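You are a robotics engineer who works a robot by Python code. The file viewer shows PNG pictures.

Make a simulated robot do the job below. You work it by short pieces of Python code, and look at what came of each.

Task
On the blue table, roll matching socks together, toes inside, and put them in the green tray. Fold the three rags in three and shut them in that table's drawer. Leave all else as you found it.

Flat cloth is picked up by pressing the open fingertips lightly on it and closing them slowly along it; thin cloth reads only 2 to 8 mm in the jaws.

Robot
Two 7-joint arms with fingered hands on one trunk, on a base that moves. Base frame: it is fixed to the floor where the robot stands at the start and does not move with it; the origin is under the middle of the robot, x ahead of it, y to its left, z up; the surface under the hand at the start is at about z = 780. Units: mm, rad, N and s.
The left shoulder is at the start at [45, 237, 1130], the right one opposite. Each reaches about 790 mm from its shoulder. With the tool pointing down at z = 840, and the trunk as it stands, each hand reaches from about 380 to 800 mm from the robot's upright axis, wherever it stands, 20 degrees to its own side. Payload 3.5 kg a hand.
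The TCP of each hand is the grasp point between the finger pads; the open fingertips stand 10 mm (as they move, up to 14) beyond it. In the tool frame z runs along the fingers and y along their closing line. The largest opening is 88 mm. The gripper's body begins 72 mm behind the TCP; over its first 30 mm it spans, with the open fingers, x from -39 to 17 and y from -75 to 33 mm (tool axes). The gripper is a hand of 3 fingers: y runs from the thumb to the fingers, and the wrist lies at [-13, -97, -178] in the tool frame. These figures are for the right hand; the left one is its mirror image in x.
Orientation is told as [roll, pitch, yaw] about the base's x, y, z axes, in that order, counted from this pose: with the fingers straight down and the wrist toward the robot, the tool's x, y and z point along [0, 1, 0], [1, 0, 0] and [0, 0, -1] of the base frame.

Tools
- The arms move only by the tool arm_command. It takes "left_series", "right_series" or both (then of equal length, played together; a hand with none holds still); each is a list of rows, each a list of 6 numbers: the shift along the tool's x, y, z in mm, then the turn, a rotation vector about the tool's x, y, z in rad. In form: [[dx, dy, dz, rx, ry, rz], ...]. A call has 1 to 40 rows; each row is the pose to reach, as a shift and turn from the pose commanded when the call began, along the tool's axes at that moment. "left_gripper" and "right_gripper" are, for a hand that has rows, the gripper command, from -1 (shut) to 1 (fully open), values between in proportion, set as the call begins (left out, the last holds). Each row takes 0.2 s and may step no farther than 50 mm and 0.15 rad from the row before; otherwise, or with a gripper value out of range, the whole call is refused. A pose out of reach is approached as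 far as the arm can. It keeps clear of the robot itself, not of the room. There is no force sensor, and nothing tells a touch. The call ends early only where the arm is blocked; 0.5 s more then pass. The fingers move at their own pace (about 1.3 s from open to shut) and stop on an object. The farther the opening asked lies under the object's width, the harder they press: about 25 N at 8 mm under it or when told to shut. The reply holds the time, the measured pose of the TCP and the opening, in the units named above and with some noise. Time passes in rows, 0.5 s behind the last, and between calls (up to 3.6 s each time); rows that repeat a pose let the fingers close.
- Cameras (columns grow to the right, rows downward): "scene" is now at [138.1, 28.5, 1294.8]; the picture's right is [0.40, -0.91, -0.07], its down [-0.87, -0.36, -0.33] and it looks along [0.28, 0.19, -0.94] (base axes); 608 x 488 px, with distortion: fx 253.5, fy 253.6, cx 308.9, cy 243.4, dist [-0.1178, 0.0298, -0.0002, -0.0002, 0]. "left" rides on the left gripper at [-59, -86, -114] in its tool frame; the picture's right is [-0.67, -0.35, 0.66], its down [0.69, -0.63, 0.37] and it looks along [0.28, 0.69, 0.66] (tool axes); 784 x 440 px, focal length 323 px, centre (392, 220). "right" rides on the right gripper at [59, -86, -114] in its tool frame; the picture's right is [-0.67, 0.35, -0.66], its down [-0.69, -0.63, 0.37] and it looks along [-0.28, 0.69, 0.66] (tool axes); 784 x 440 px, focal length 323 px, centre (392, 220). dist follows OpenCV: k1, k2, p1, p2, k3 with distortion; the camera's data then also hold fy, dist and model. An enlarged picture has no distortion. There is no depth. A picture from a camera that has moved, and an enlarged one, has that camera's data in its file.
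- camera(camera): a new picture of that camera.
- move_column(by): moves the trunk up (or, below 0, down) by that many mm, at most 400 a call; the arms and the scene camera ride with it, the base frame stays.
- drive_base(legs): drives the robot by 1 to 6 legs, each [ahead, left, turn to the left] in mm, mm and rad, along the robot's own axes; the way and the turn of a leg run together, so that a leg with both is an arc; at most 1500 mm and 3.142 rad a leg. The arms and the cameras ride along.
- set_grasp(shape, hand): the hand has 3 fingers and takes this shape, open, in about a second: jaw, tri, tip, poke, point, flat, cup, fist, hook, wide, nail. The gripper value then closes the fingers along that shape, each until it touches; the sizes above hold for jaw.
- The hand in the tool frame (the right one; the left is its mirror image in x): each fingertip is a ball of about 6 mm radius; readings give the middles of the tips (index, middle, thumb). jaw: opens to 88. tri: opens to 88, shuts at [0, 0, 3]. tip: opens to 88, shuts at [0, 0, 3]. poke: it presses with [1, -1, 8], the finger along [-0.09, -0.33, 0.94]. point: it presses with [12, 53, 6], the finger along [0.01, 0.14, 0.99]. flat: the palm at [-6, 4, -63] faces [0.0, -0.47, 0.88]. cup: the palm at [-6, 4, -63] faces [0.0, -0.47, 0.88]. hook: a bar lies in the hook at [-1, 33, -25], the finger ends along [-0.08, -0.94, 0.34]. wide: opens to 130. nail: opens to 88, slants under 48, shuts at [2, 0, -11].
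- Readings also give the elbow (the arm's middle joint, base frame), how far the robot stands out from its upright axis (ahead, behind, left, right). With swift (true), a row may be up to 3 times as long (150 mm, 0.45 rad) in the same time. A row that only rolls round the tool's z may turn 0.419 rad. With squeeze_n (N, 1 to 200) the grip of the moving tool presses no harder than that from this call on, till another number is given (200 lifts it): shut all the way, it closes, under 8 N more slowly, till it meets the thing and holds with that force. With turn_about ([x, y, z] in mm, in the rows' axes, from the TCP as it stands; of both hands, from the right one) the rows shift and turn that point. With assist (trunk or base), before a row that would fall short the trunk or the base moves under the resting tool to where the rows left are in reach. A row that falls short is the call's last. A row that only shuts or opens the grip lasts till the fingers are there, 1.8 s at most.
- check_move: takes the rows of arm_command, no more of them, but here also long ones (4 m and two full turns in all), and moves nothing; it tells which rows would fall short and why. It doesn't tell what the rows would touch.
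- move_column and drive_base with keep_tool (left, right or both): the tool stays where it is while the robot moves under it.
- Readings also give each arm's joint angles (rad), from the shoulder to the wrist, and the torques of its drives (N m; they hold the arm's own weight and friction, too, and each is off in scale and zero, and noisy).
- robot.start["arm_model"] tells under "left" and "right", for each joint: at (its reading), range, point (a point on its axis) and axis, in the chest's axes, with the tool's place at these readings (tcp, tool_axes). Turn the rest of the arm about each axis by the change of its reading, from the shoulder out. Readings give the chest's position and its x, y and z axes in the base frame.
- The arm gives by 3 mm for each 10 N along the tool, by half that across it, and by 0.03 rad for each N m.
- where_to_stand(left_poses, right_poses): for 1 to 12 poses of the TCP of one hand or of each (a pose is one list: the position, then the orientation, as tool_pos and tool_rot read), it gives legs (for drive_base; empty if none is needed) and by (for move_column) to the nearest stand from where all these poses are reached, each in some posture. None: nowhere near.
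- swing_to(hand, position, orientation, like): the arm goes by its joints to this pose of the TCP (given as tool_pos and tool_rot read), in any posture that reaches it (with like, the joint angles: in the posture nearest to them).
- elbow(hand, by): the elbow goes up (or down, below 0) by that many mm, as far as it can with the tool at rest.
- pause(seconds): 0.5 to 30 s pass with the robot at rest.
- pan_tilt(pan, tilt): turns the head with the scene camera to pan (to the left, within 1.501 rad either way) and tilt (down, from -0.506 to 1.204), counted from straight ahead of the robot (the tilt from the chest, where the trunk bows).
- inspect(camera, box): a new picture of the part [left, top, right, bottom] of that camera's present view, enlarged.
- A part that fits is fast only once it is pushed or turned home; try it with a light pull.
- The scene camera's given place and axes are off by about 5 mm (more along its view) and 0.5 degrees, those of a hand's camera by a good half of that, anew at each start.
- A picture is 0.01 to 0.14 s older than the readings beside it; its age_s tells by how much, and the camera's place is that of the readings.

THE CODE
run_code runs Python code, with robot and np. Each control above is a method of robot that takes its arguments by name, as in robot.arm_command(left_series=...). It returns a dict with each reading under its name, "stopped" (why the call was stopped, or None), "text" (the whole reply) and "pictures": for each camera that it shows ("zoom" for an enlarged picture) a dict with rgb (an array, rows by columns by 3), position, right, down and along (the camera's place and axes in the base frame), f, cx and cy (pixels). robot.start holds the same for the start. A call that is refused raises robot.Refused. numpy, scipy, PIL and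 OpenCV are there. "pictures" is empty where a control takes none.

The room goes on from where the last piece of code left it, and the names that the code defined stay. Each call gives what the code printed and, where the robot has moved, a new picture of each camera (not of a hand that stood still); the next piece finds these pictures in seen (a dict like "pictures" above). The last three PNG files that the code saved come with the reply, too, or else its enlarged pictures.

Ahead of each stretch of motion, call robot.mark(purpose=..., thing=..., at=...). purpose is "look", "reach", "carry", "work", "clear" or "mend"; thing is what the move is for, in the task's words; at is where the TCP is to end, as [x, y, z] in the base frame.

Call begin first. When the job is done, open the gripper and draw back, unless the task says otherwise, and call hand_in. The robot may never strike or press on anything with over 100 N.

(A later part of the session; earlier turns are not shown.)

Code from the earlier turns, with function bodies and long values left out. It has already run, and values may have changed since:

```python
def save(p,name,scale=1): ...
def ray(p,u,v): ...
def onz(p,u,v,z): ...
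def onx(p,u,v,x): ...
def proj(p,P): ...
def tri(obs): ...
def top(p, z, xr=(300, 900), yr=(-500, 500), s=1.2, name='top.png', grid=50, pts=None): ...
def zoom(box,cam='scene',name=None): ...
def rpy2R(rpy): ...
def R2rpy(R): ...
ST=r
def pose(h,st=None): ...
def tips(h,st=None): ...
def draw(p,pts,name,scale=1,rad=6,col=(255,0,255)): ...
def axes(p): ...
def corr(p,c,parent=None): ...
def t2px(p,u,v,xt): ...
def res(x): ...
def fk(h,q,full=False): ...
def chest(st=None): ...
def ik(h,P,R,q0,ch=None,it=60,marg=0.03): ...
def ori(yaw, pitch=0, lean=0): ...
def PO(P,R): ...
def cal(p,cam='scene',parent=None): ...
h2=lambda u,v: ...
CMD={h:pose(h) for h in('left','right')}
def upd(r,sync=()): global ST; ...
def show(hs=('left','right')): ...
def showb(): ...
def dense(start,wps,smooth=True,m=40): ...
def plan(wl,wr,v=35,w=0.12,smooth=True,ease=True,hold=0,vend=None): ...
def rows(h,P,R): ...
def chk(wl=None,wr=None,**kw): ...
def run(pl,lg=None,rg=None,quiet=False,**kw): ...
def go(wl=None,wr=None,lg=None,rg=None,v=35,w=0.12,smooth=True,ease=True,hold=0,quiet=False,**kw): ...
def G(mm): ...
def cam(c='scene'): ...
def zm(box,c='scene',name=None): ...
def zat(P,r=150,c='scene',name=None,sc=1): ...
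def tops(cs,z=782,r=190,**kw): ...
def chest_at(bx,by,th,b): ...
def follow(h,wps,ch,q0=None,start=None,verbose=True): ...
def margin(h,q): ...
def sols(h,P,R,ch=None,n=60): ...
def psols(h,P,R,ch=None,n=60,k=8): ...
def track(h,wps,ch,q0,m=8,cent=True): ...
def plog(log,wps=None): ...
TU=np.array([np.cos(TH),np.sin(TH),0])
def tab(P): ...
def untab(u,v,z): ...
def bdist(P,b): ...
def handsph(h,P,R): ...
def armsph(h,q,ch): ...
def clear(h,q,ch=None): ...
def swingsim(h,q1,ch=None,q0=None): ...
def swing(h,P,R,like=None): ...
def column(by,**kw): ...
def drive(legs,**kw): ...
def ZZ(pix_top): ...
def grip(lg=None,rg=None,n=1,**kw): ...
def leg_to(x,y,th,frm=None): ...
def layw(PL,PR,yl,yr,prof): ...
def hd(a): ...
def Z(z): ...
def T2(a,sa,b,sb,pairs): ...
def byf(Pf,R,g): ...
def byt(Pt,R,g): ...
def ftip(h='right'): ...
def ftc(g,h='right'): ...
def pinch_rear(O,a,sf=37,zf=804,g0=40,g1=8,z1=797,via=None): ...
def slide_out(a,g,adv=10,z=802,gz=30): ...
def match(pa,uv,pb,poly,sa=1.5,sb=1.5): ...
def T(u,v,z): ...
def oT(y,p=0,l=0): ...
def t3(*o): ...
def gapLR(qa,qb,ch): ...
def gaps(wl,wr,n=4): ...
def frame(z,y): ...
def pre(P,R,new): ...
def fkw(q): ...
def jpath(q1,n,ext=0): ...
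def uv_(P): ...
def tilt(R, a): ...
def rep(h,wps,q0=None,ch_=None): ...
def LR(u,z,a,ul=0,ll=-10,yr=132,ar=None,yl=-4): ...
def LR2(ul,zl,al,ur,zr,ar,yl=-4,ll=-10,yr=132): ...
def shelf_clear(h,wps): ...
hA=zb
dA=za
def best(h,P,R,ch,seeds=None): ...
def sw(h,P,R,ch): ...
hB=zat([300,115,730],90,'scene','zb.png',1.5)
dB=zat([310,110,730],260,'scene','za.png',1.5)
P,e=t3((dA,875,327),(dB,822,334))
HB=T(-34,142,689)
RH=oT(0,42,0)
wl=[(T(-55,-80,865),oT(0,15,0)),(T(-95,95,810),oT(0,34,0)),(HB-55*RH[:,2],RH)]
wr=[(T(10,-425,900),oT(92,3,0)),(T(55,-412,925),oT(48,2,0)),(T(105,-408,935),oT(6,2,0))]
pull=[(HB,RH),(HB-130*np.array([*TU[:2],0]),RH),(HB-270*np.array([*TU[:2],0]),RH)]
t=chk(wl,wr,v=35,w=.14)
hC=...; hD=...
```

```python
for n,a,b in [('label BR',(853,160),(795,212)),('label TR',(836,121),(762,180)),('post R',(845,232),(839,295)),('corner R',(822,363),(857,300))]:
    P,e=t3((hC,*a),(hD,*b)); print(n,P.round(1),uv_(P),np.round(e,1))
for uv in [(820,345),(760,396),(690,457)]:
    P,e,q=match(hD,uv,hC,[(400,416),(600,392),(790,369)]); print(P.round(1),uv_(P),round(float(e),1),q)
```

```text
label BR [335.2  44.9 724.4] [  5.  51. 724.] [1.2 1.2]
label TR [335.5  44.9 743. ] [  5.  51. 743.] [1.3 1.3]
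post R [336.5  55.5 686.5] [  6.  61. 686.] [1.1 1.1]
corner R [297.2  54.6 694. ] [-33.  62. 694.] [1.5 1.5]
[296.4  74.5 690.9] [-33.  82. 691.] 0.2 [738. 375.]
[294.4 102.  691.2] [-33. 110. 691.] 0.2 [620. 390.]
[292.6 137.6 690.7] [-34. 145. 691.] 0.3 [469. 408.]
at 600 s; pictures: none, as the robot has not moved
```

```python
HB=T(-34,140,690.5)+5*RH[:,2]; U3=np.array([*TU[:2],0.])
robot.mark(purpose='reach',thing='drawer',at=[float(x) for x in HB])
go([(HB,RH)],None,lg=G(32),v=20)
grip(lg=-1,squeeze_n=25)
print(ST['left_finger_gap'],np.round(ST['left_joint torques'],2) if 'left_joint torques' in ST else [k for k in ST if 'torq' in k])
if ST['left_finger_gap']>6:
    robot.mark(purpose='work',thing='drawer',at=[float(x) for x in HB-180*U3])
    go([(HB-180*U3,RH)],None,v=20)
    za=zat([230,130,700],270,'scene','za.png',1.5)
```

```text
left [297.9 132.2 685.6] rpy [  0. -42.   3.] err [ 2.1 -0.2 -1.2] [ 0.003  0.002 -0.   ] gap 30.7 elbow [25.0, 299.0, 978.0] q [ 0.52  0.91 -1.49  1.54 -0.57 -1.45  2.78]
left [298.8 132.2 682.4] rpy [  0. -42.   3.] err [ 3.  -0.2 -4.4] [ 0.001  0.003 -0.001] gap 0.0 elbow [25.0, 297.0, 977.0] q [ 0.52  0.9  -1.49  1.53 -0.57 -1.44  2.79]
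dt 1.9
0.0 [ 9.29  7.65  4.69  2.44 -1.39 -1.83  0.1 ]
at 603 s; pictures: scene, left
```

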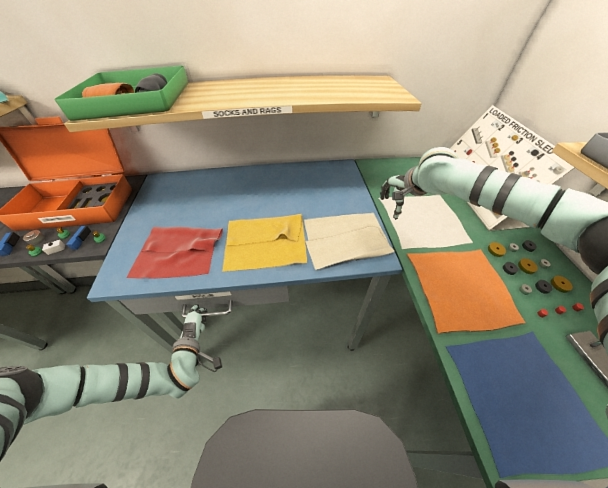

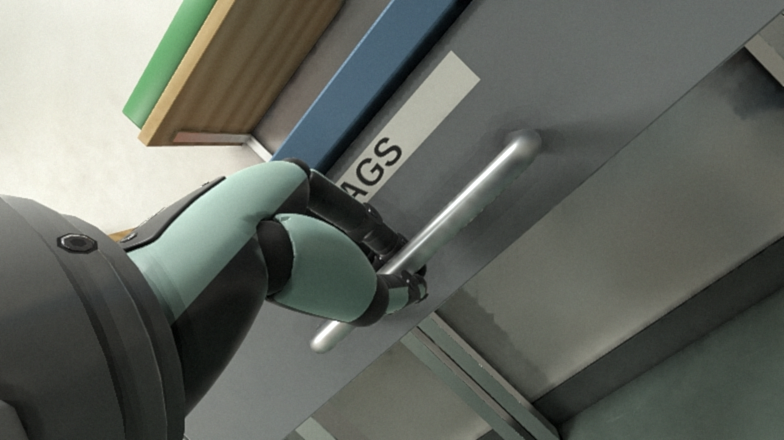

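```python
robot.mark(purpose='work',thing='drawer',at=[float(x) for x in HB-180*U3])
go([(HB-180*U3,RH)],None,v=18)
print(np.round(ST['left_joint torques'],2))
za=zat([230,130,700],270,'scene','za.png',1.5)
```

```text
left [119.9 124.1 682.4] rpy [  0. -42.   3.] err [ 3.9  0.2 -4.4] [ 0.002  0.002 -0.   ] gap 0.0 elbow [-74.0, 322.0, 963.0] q [ 0.16  0.94 -1.52  1.78 -0.72 -1.8   2.86]
[ 2.6   7.38  1.8   5.74 -2.2  -2.54  0.14]
at 606 s; pictures: scene, left, za.png
```

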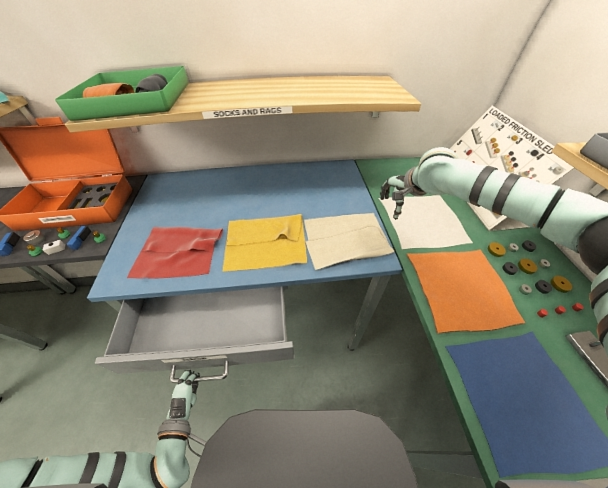

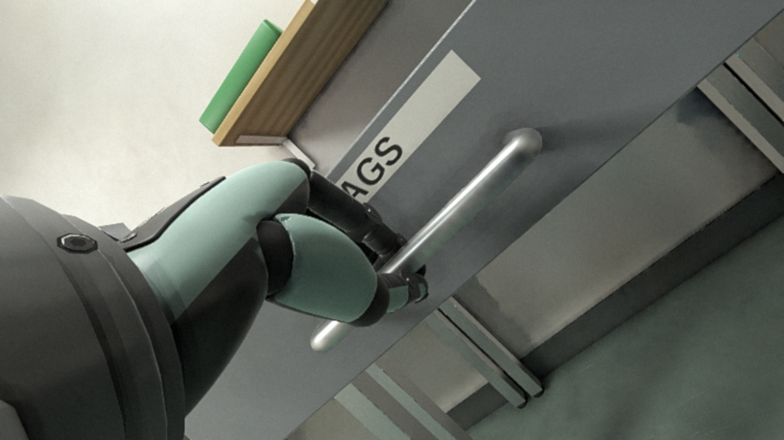

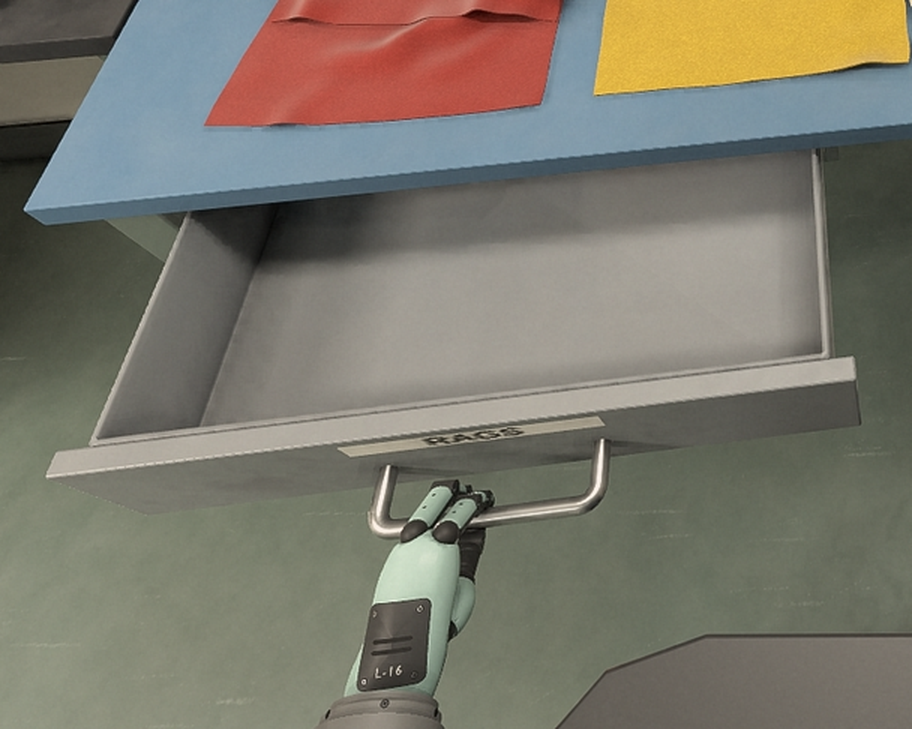

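```python
ps=cam('scene')
for z in (900,750,650): print('belly ray',z,onz(ps,300,410,z).round(0),onz(ps,250,410,z).round(0))
for z in (752,748): print(z,[uv_(onz(za,u/1.5,v/1.5,z)) for u,v in [(48,476),(855,379),(57,452),(853,357)]])
for z in (745,740,735): print(z,'rim',[uv_(onz(za,u/1.5,v/1.5,z)) for u,v in [(95,440),(190,212),(824,354),(814,152)]])
for z in (650,655,660,665): print(z,'floor',[uv_(onz(za,u/1.5,v/1.5,z)) for u,v in [(201,425),(277,204)]])
zb=zat([165,360,720],70,'scene','zb.png',1.5); zc=zat([180,-100,720],70,'scene','zc.png',1.5)
```

```text
belly ray 900 [  11. -143.  900.] [ 16. -61. 900.]
belly ray 750 [  27. -141.  750.] [ 33. -33. 750.]
belly ray 650 [  38. -139.  650.] [ 45. -15. 650.]
752 [array([-173.,  373.,  752.]), array([-173., -116.,  752.]), array([-159.,  374.,  752.]), array([-159., -116.,  752.])]
748 [array([-171.,  376.,  748.]), array([-172., -116.,  748.]), array([-158.,  377.,  748.]), array([-158., -116.,  748.])]
745 rim [array([-152.,  359.,  745.]), array([  5., 360., 745.]), array([-153.,  -97.,  745.]), array([  3., -98., 745.])]
740 rim [array([-150.,  363.,  740.]), array([  8., 364., 740.]), array([-151.,  -96.,  740.]), array([  6., -97., 740.])]
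735 rim [array([-148.,  367.,  735.]), array([ 11., 368., 735.]), array([-149.,  -96.,  735.]), array([  9., -97., 735.])]
650 floor [array([-116.,  361.,  650.]), array([ 63., 363., 650.])]
655 floor [array([-118.,  357.,  655.]), array([ 60., 360., 655.])]
660 floor [array([-120.,  354.,  660.]), array([ 56., 356., 660.])]
665 floor [array([-121.,  351.,  665.]), array([ 53., 353., 665.])]
at 606 s; pictures: zb.png, zc.png
```

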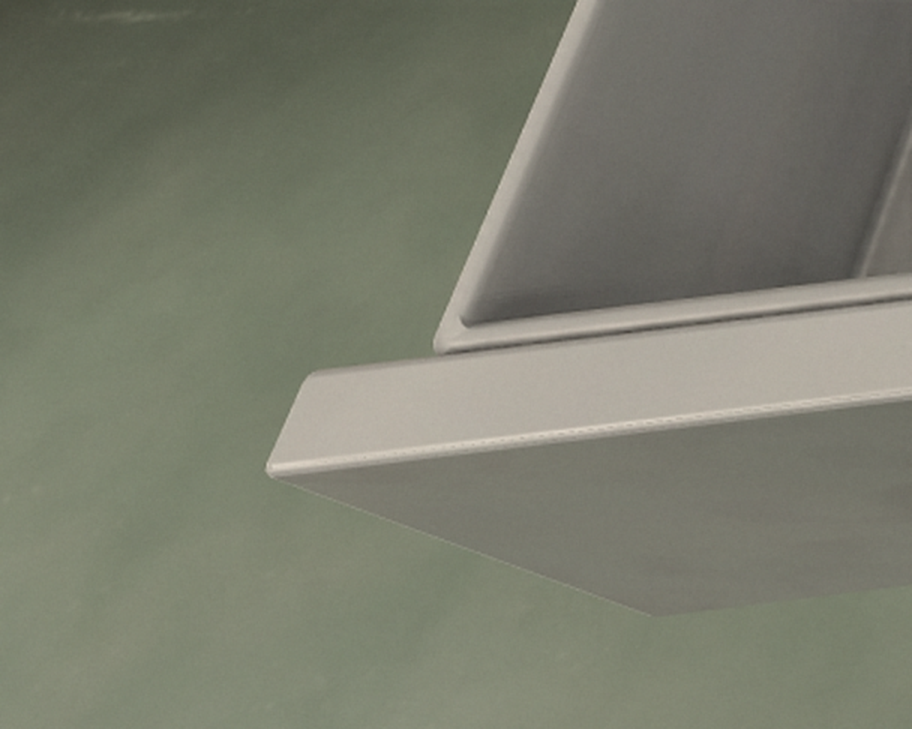

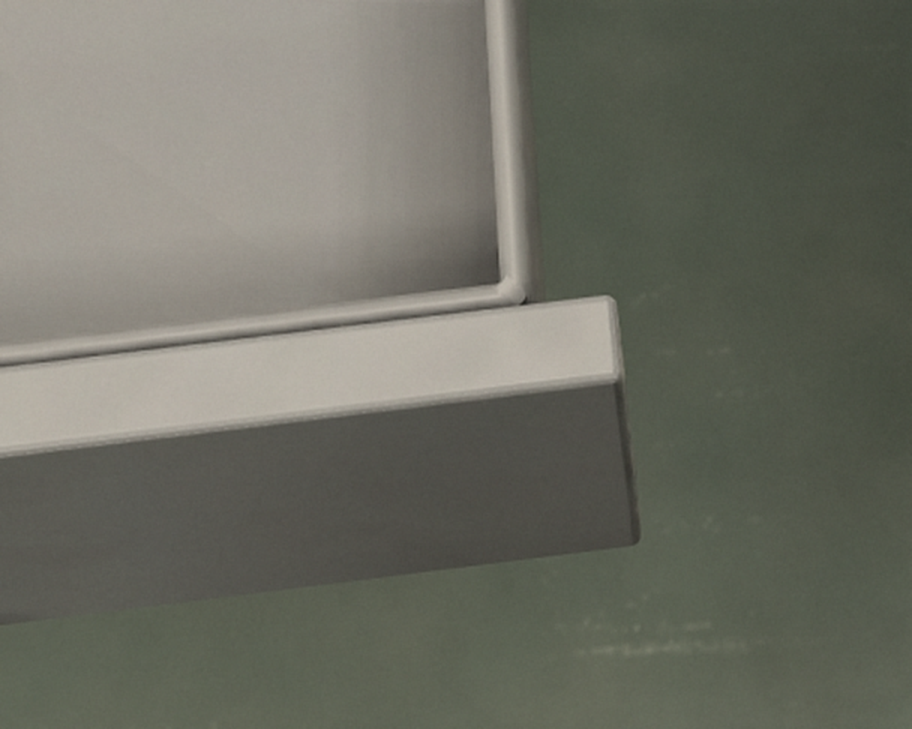

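```python
wl=[(HB-280*U3,RH)]
t=chk(wl,None,v=12)
if 'short' not in t:
    robot.mark(purpose='work',thing='drawer',at=[float(x) for x in wl[-1][0]])
    go(wl,None,v=12)
    print(np.round(ST['left_joint torques'],2))
    za=zat([180,130,700],290,'scene','za.png',1.5)
```

```text
10 rows: every row is in reach
left fingertips at the last pose, as now bent (base frame): [[23.0, 115.0, 686.0], [21.0, 128.0, 685.0], [16.0, 119.0, 681.0]]
left [ 20.  119.7 682.1] rpy [  0. -42.   3.] err [ 3.9  0.5 -4.7] [0.001 0.002 0.001] gap 0.0 elbow [-145.0, 319.0, 960.0] q [-0.09  0.9  -1.49  1.76 -0.89 -1.91  2.91]
[-1.51  6.02 -0.08  5.56 -2.4  -2.59  0.15]
at 608 s; pictures: scene, left, za.png
```

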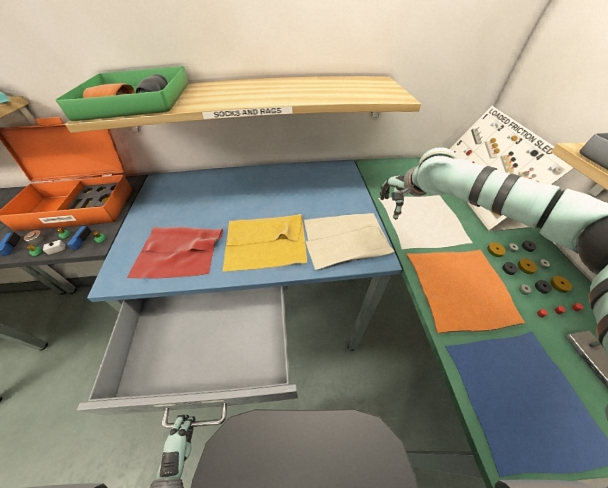

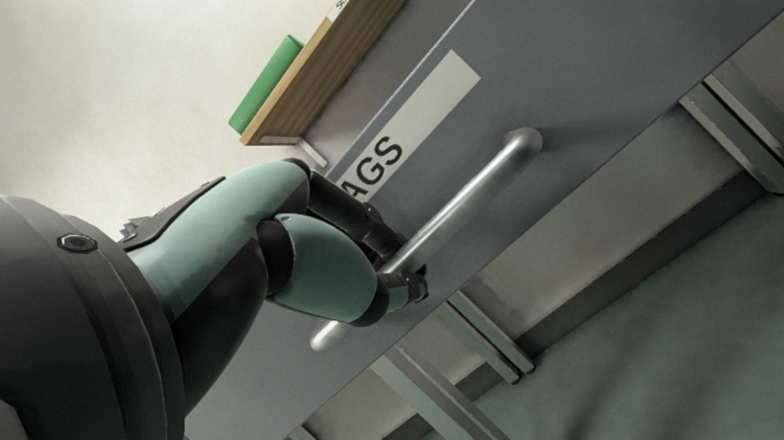

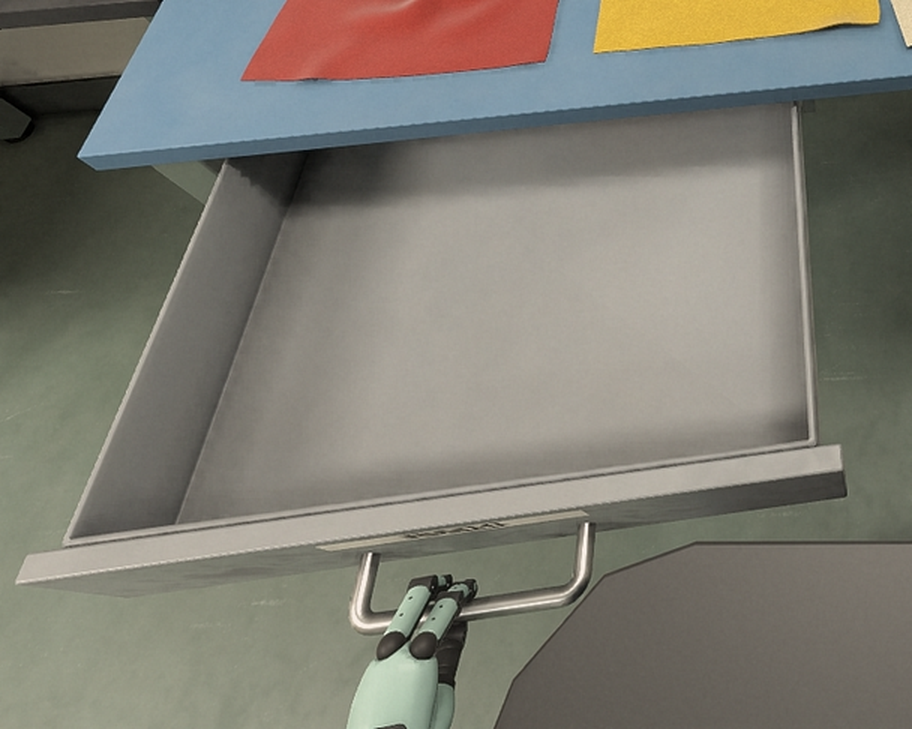

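```python
P0=CMD['left'][0]
wl=[(P0-38*RH[:,2],RH),(np.array([10,130,810.]),oT(0,24,0)),(np.array([230,20,900.]),oT(-2,6,0)),(np.array([420,-200,935.]),oT(0,0,0))]
L=rep('left',wl); t=chk(wl,None,v=40,w=.12)
ch2=chest_at(-171.2,-140.2,-0.071,-36)
rep('left',[([474,-213,850],oT(3,0)),([474,-213,790],oT(3,0))],L[-1][3],ch2); rep('right',[([493,-402,850],oT(3,0)),([493,-402,790],oT(3,0))],None,ch2)
if 'short' not in t:
    robot.mark(purpose='clear',thing='drawer',at=[float(x) for x in wl[0][0]])
    grip(lg=G(36))
    robot.mark(purpose='reach',thing='white rag',at=[474.,-213.,791.])
    go(wl,None,v=40,w=.12)
```

```text
left [-336.  140.  715.] e 0.0 0.0 margin 0.2 q [-0.29  0.93 -1.33  1.88 -1.09 -1.79  2.8 ] wrist [-201.  122.  782.] elbow [-194.  327.  983.]
left [-316.  151.  810.] e 0.2 0.0 margin 0.03 q [-0.86  1.02 -0.63  2.48 -0.97 -1.07  2.06] wrist [-151.  135.  933.] elbow [-286.  339. 1084.]
left [-102.   31.  900.] e 0.0 0.0 margin 0.03 q [ 0.08 -0.37 -0.04  2.44  0.28 -1.97  0.46] wrist [ 115.   31. 1067.] elbow [-103.  -13.  884.]
left [  78. -198.  935.] e 0.1 0.0 margin 0.17 q [ 1.02 -0.23 -0.15  1.25  0.29 -1.91  1.2 ] wrist [ 323. -192. 1113.] elbow [112. -36. 995.]
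19 rows: left hand would fall short: row 5, 6, 7, 8, 9, 10, 11, 12, 13, 14, 15, 16, 17, 18, 19 (row 5: joint 4 at its end (1 is at the shoulder); short by 32.0 mm and 0.07 rad; another posture of the arm reaches the last pose; with assist the robot looks for a place from which the rows are in reach)
left fingertips at the last pose, as now bent (base frame): [[425.0, -205.0, 932.0], [424.0, -191.0, 933.0], [418.0, -200.0, 932.0]]
left [ 131. -213.  850.] e 0.2 0.0 margin 0.37 q [ 1.26 -0.03 -0.37  1.12  0.56 -1.92  1.46] wrist [ 376. -210. 1028.] elbow [187. -15. 935.]
left [ 131. -213.  790.] e 0.1 0.0 margin 0.52 q [ 1.29  0.12 -0.74  1.05  0.75 -1.71  1.61] wrist [ 376. -210.  968.] elbow [202.  17. 942.]
right [ 141. -403.  850.] e 0.1 0.0 margin 1.14 q [ 1.5   1.   -1.29  1.38  1.43 -1.03  0.98] wrist [ 398. -424. 1028.] elbow [ 152. -567. 1071.]
right [ 141. -403.  790.] e 0.1 0.0 margin 1.2 q [ 1.4   0.93 -1.31  1.31  1.31 -0.93  0.97] wrist [ 398. -424.  968.] elbow [ 154. -559. 1038.]
at 608 s; pictures: scene
```

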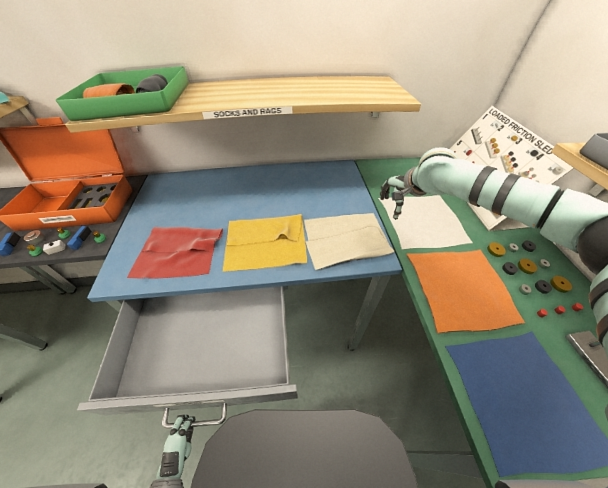

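```python
wl=[(P0-40*RH[:,2]+[0,0,6],RH),(np.array([20,135,795.]),oT(-8,48,0)),(np.array([200,125,820.]),oT(-10,38,0)),(np.array([370,-20,880.]),oT(-6,14,0)),(np.array([420,-200,935.]),oT(0,0,0))]
L=rep('left',wl); t=chk(wl,None,v=42,w=.12)
if 'short' not in t:
    robot.mark(purpose='clear',thing='drawer',at=[float(x) for x in wl[0][0]])
    grip(lg=G(36))
    robot.mark(purpose='reach',thing='white rag',at=[474.,-213.,791.])
    go(wl,None,v=42,w=.12)
```

```text
left [-337.  140.  723.] e 0.0 0.0 margin 0.21 q [-0.3   0.95 -1.34  1.91 -1.09 -1.8   2.79] wrist [-202.  122.  790.] elbow [-194.  330.  987.]
left [-306.  156.  795.] e 0.2 0.0 margin 0.24 q [-0.34  1.18 -1.25  2.12 -1.25 -1.7   2.77] wrist [-175.  166.  842.] elbow [-178.  369. 1045.]
left [-127.  137.  820.] e 0.0 0.0 margin 0.25 q [ 0.04  1.29 -1.    2.27 -0.69 -1.2   2.32] wrist [ 17. 161. 900.] elbow [ -82.  380. 1058.]
left [ 36. -16. 880.] e 0.0 0.0 margin 0.54 q [ 0.8   0.81 -0.88  1.97  0.68 -1.56  1.66] wrist [ 234.    1. 1029.] elbow [ 105.  257. 1013.]
left [  78. -198.  935.] e 0.0 0.0 margin 0.63 q [ 1.26  0.23 -0.84  1.26  1.01 -1.87  1.72] wrist [ 323. -192. 1113.] elbow [ 184.   54. 1061.]
19 rows: every row is in reach
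left fingertips at the last pose, as now bent (base frame): [[425.0, -205.0, 932.0], [424.0, -191.0, 933.0], [418.0, -200.0, 932.0]]
left [ 18.1 119.3 685.9] rpy [  0. -42.   3.] err [ 2.   0.1 -0.9] [ 0.003  0.003 -0.   ] gap 36.6 elbow [-145.0, 320.0, 962.0] q [-0.09  0.9  -1.49  1.78 -0.9  -1.91  2.9 ]
dt 1.5
left [ 422.9 -200.8  934. ] rpy [-0.  0.  3.] err [ 2.9 -0.8 -1. ] [-0.003  0.002  0.002] gap 37.0 elbow [206.0, 72.0, 1124.0] q [ 1.47  0.37 -1.21  1.29  1.25 -1.68  1.87]
at 615 s; pictures: scene, left
```

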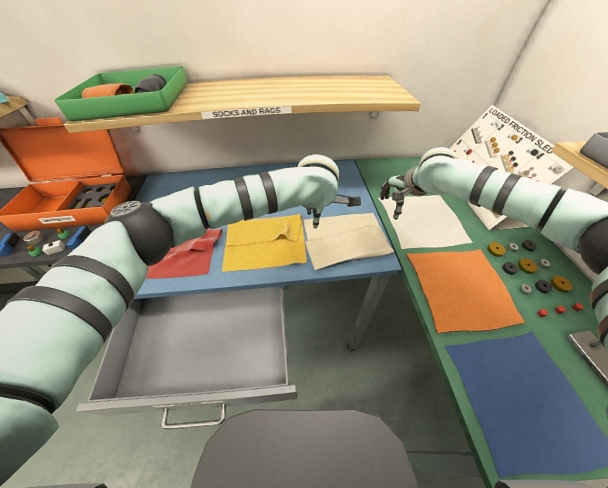

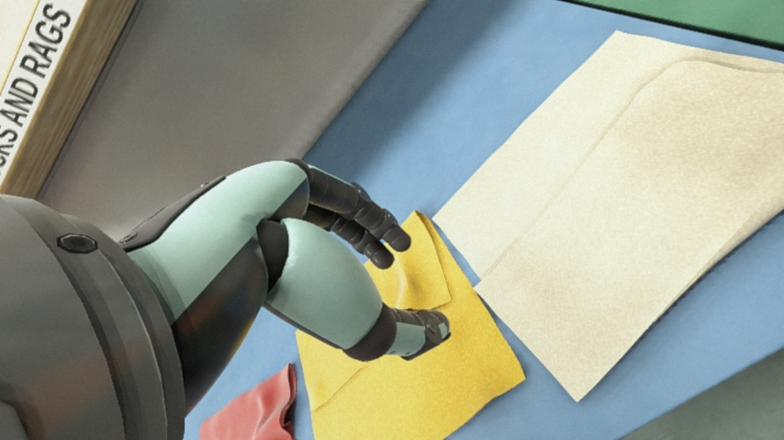

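```python
robot.mark(purpose='reach',thing='white rag',at=[474.,-213.,791.])
column(-70)
ps=cam('scene')
z1=zat([480,-310,785],170,'scene','z1.png',1.5)
top([z1],784,xr=(330,650),yr=(-480,-140),s=2.6,grid=50,name='top.png')
pr=cam('right'); top([pr],784,xr=(330,650),yr=(-480,-140),s=2.6,grid=50,name='top2.png')
```

```text
base [-170.8, -140.2, -0.069] chest [-137.4, -141.4, 1095.6] 12.0 travel [-175.0, 279.0] out [710.0, 240.0, 310.0, 500.0] head [0.0, 0.749] t 616.2
left [ 422.1 -200.   865.9] rpy [-0.  0.  3.] err [0. 0. 0.] [0. 0. 0.] gap 37.0 elbow [204.0, 60.0, 965.0] q [ 1.27  0.25 -0.77  1.43  1.05 -2.06  1.82]
right [ 458.5 -409.2  864.6] rpy [ 0. -2.  9.] err [0. 0. 0.] [0. 0. 0.] gap 64.4 elbow [112.0, -590.0, 1041.0] q [ 1.22  1.03 -0.94  1.55  1.33 -1.18  0.94]
at 616 s; pictures: scene, right, left, z1.png, top.png, top2.png
```

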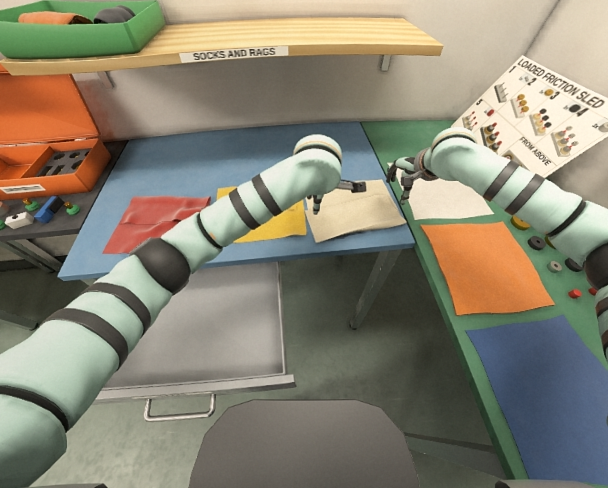

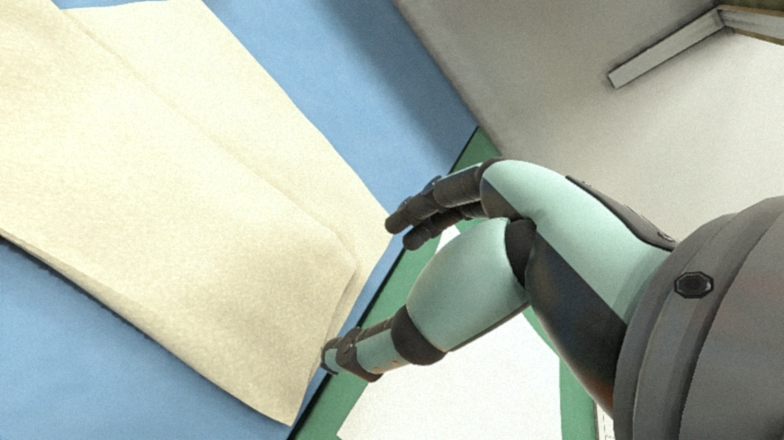

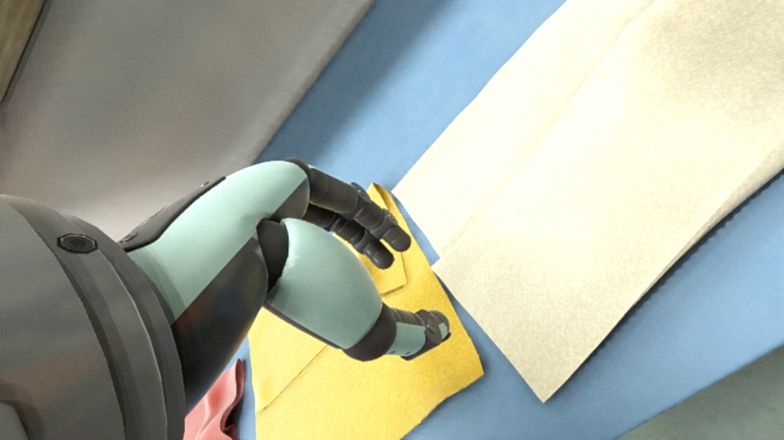

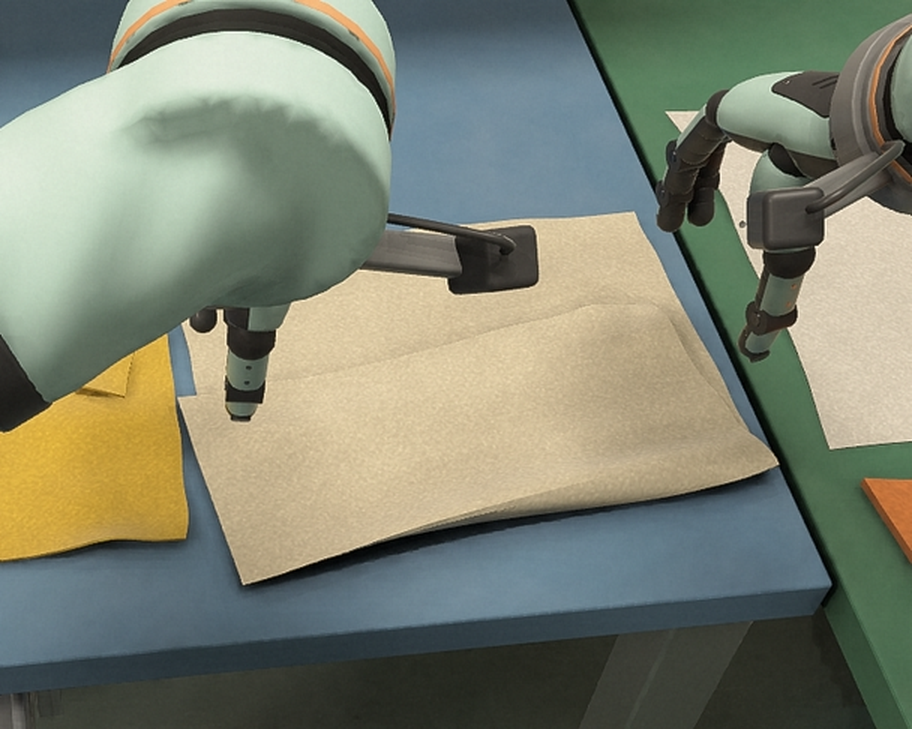

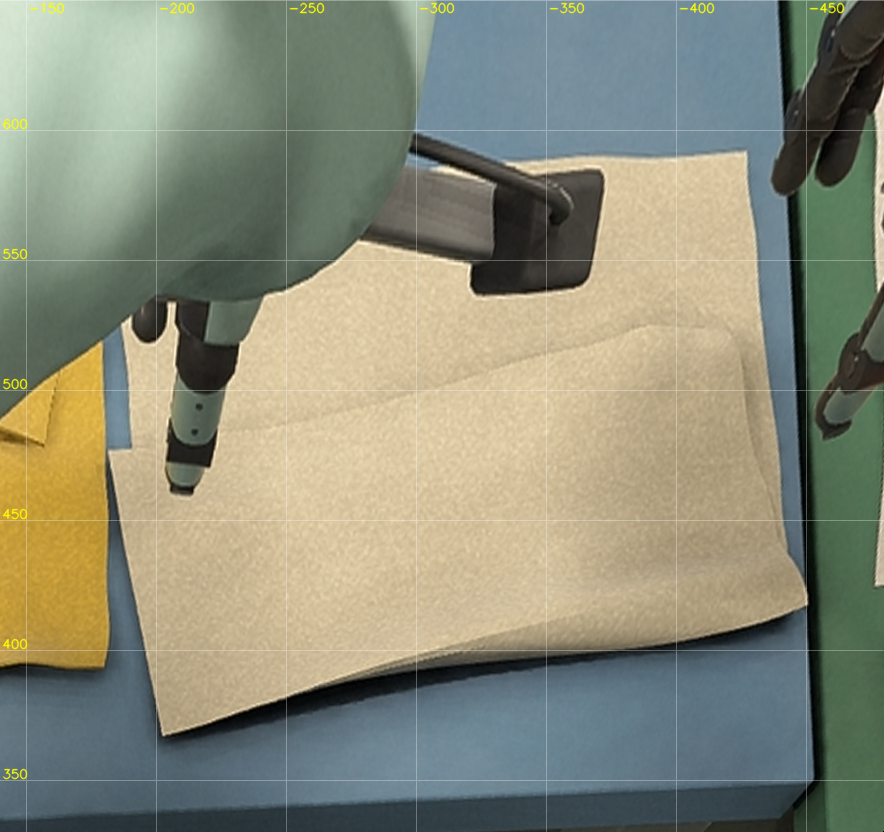

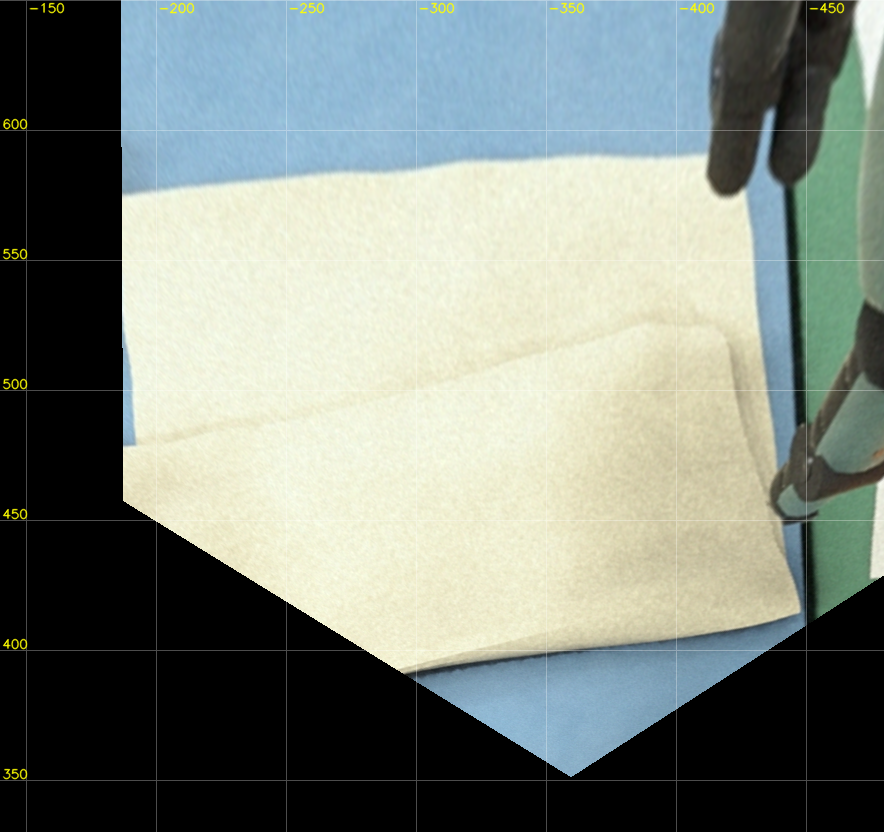

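```python
RLw=oT(3,0.5); RRw=oT(3,0.5)
PLw=np.array([473,-213,790.5]); PRw=np.array([494,-400,790.5])
wl=[(PLw+[-4,0,28],RLw),(PLw,RLw)]; wr=[(PRw+[-3,0,28],RRw),(PRw,RRw)]
t=chk(wl,wr,v=14); print(gaps(wl,wr))
if 'short' not in t:
    robot.mark(purpose='reach',thing='white rag',at=[float(x) for x in PLw])
    go(wl,wr,lg=G(66),rg=G(76),v=14)
    print(tips('left'),tips('right'))
```

```text
8 rows: every row is in reach
left fingertips at the last pose, as now bent (base frame): [[498.0, -215.0, 786.0], [496.0, -202.0, 786.0], [448.0, -215.0, 786.0]]
right fingertips at the last pose, as now bent (base frame): [[532.0, -391.0, 787.0], [533.0, -405.0, 787.0], [456.0, -403.0, 786.0]]
([44, 30, 19, 18, 18], [205, 195, 189, 188, 188])
left [ 473.4 -213.3  791. ] rpy [ 0. -1.  6.] err [ 0.4 -0.3  0.5] [ 0.003 -0.002 -0.001] gap 63.7 elbow [200.0, 21.0, 972.0] q [ 1.33  0.14 -0.88  0.98  0.82 -1.61  1.65]
right [ 493.9 -399.8  791.2] rpy [-0. -0.  6.] err [-0.1  0.2  0.7] [-0.003  0.005  0.002] gap 75.9 elbow [138.0, -545.0, 1004.0] q [ 1.21  0.82 -0.98  1.24  1.22 -1.07  0.86]
[[ 512.741 -214.548  788.514]
 [ 511.671 -201.589  788.155]
 [ 434.162 -216.65   788.768]] [[ 537.597 -389.548  788.422]
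 [ 537.988 -405.289  787.95 ]
 [ 449.308 -404.024  788.065]]
at 618 s; pictures: scene, right, left
```

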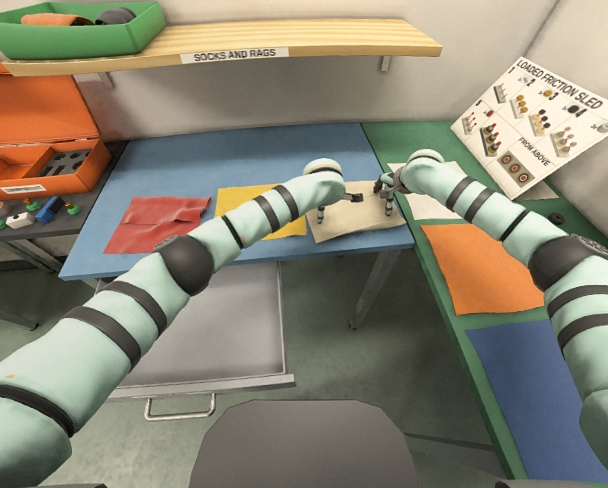

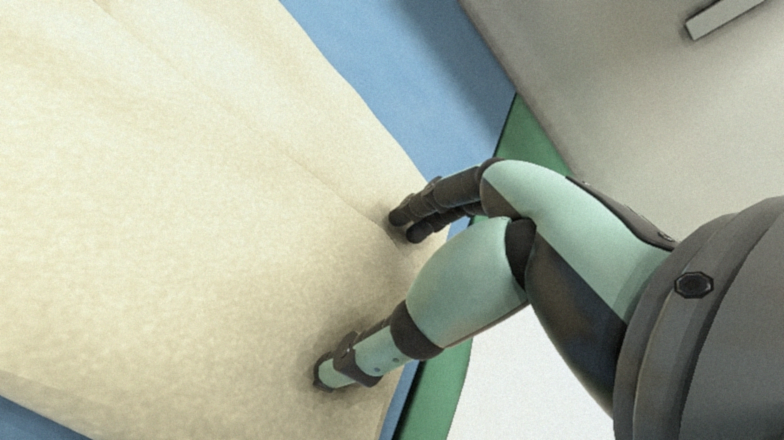

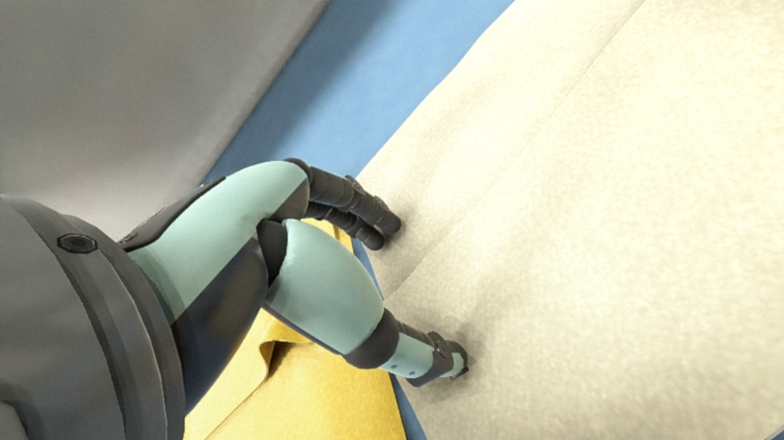

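```python
robot.mark(purpose='work',thing='white rag',at=[float(x) for x in PLw])
CMD['left']=(PLw-[0,0,.6],RLw); CMD0=CMD['left']; CMD['left']=(PLw,RLw)
go([(PLw-[0,0,.6],RLw)],[(PRw-[0,0,.6],RRw)],lg=-1,rg=-1,hold=9,squeeze_n=5,ease=False)
z1=zat([480,-310,795],170,'scene','z1.png',1.5)
zl=zm([300,130,620,400],'left'); save(zl,'zl.png',1.5)
zr=zm([170,130,490,400],'right'); save(zr,'zr.png',1.5)
```

```text
left [ 474.  -213.4  791.9] rpy [ 0. -1.  6.] err [ 1.  -0.4  2. ] [ 0.003 -0.002 -0.001] gap 11.6 elbow [201.0, 20.0, 972.0] q [ 1.34  0.14 -0.88  0.97  0.82 -1.6   1.64]
right [ 494.5 -400.1  791.5] rpy [-0. -0.  6.] err [ 0.5 -0.1  1.6] [-0.002  0.004  0.002] gap 32.7 elbow [137.9, -544.0, 1004.0] q [ 1.21  0.82 -0.98  1.24  1.22 -1.06  0.86]
at 622 s; pictures: scene, right, left, z1.png, zl.png, zr.png
```

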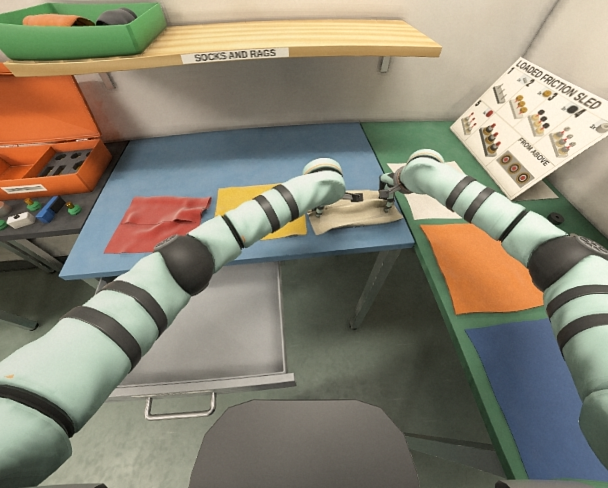

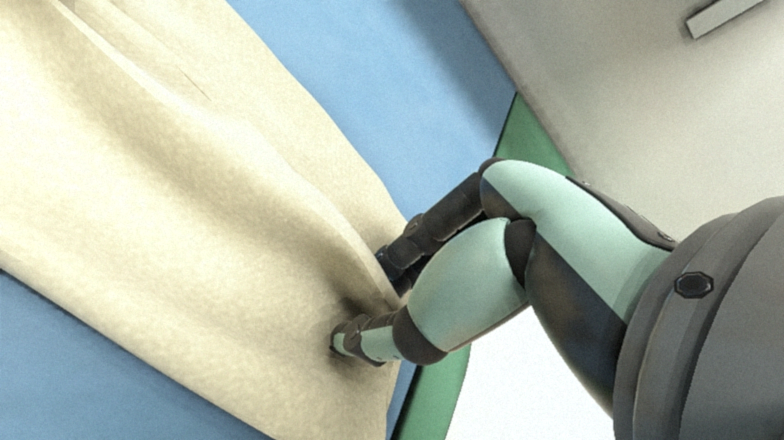

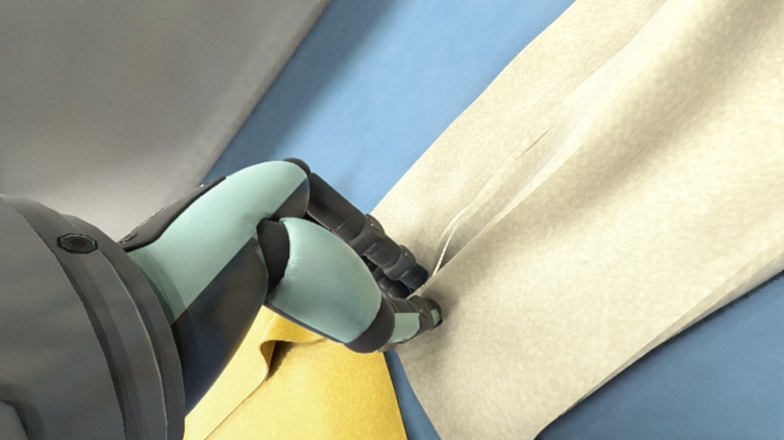

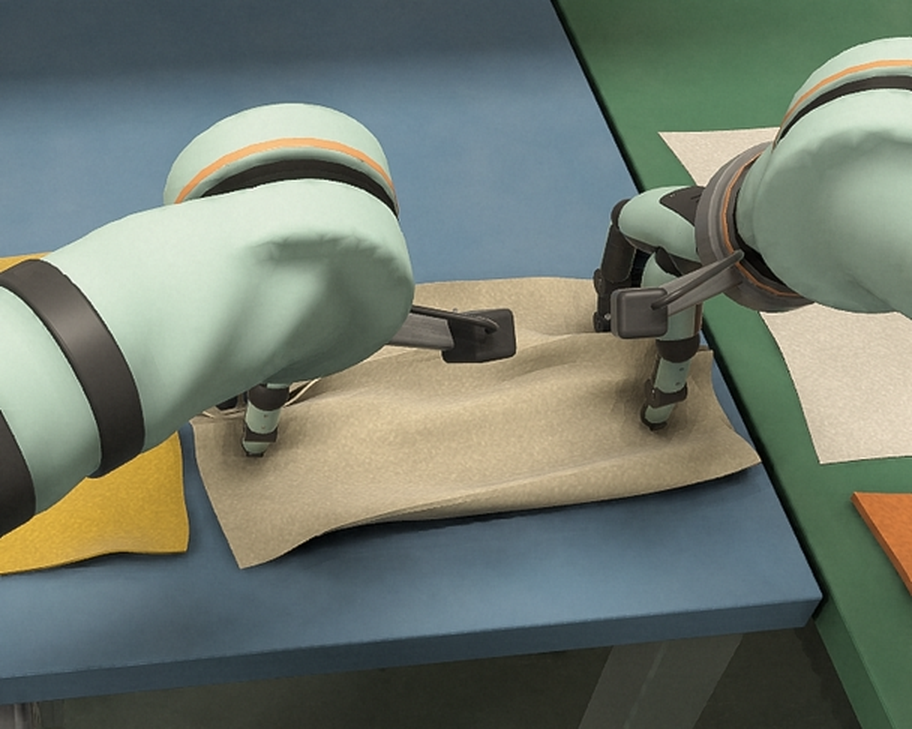

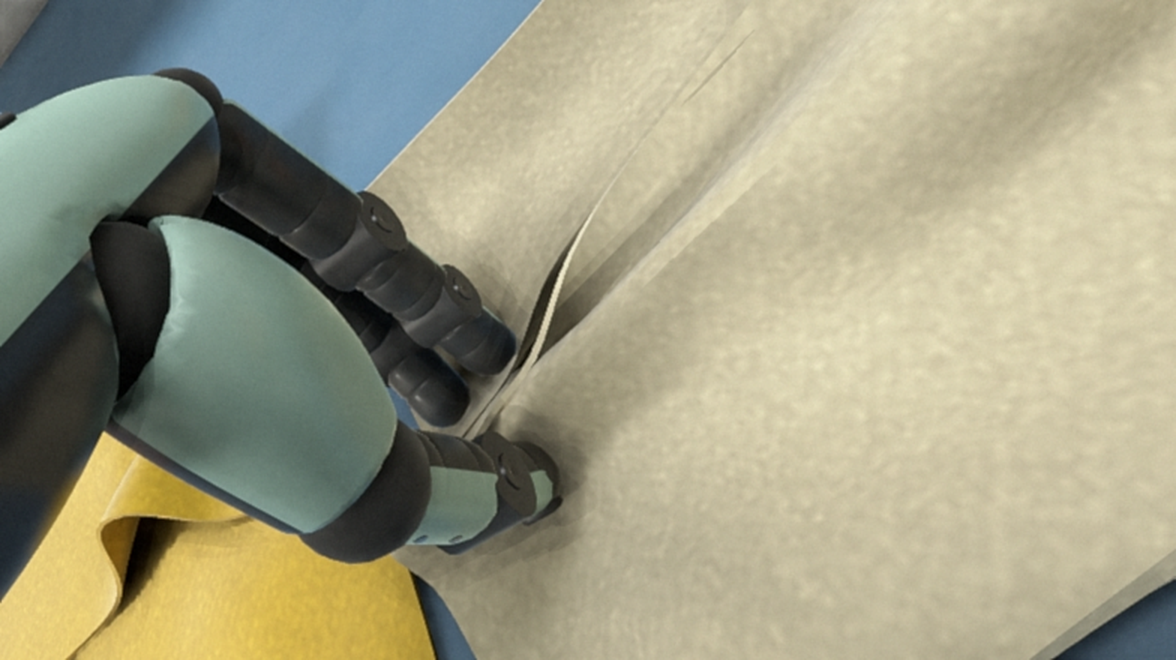

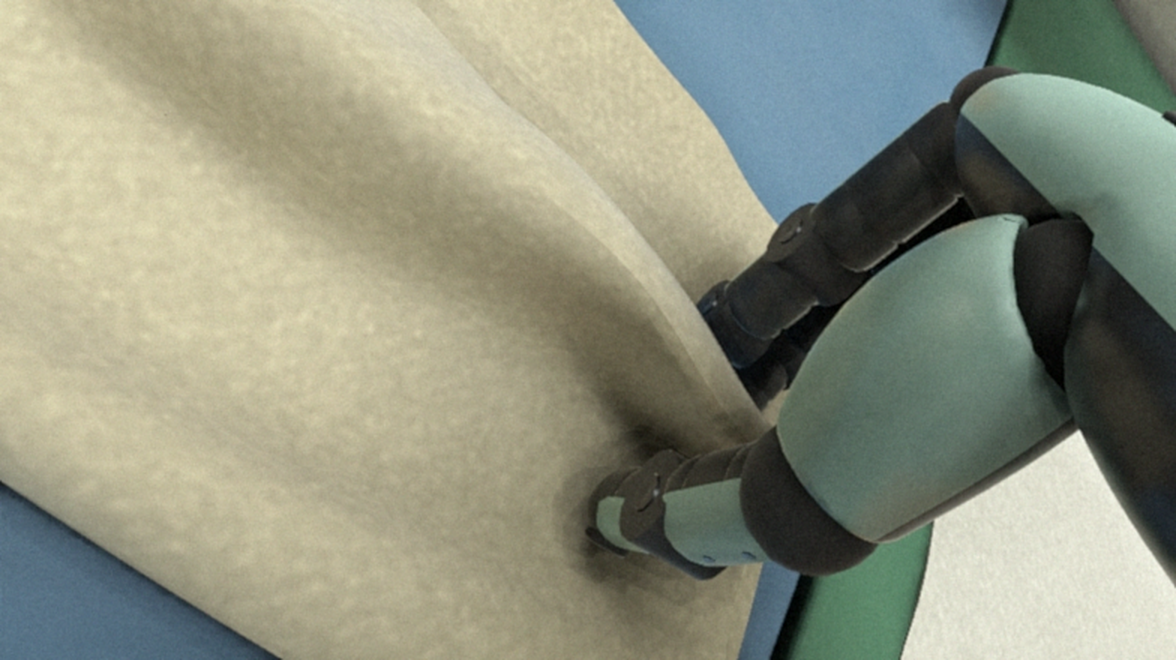

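```python
zl=zm([360,230,500,350],'left'); save(zl,'zl.png',1.5)
za=zat([474,-205,795],50,'scene','za.png',1.5)
zb=zat([494,-410,800],60,'scene','zb.png',1.5)
r_=robot.camera(camera='left'); print({k:v for k,v in r_.items() if 'gap' in k})
```

```text
{}
at 622 s; pictures: zl.png, za.png, zb.png
```

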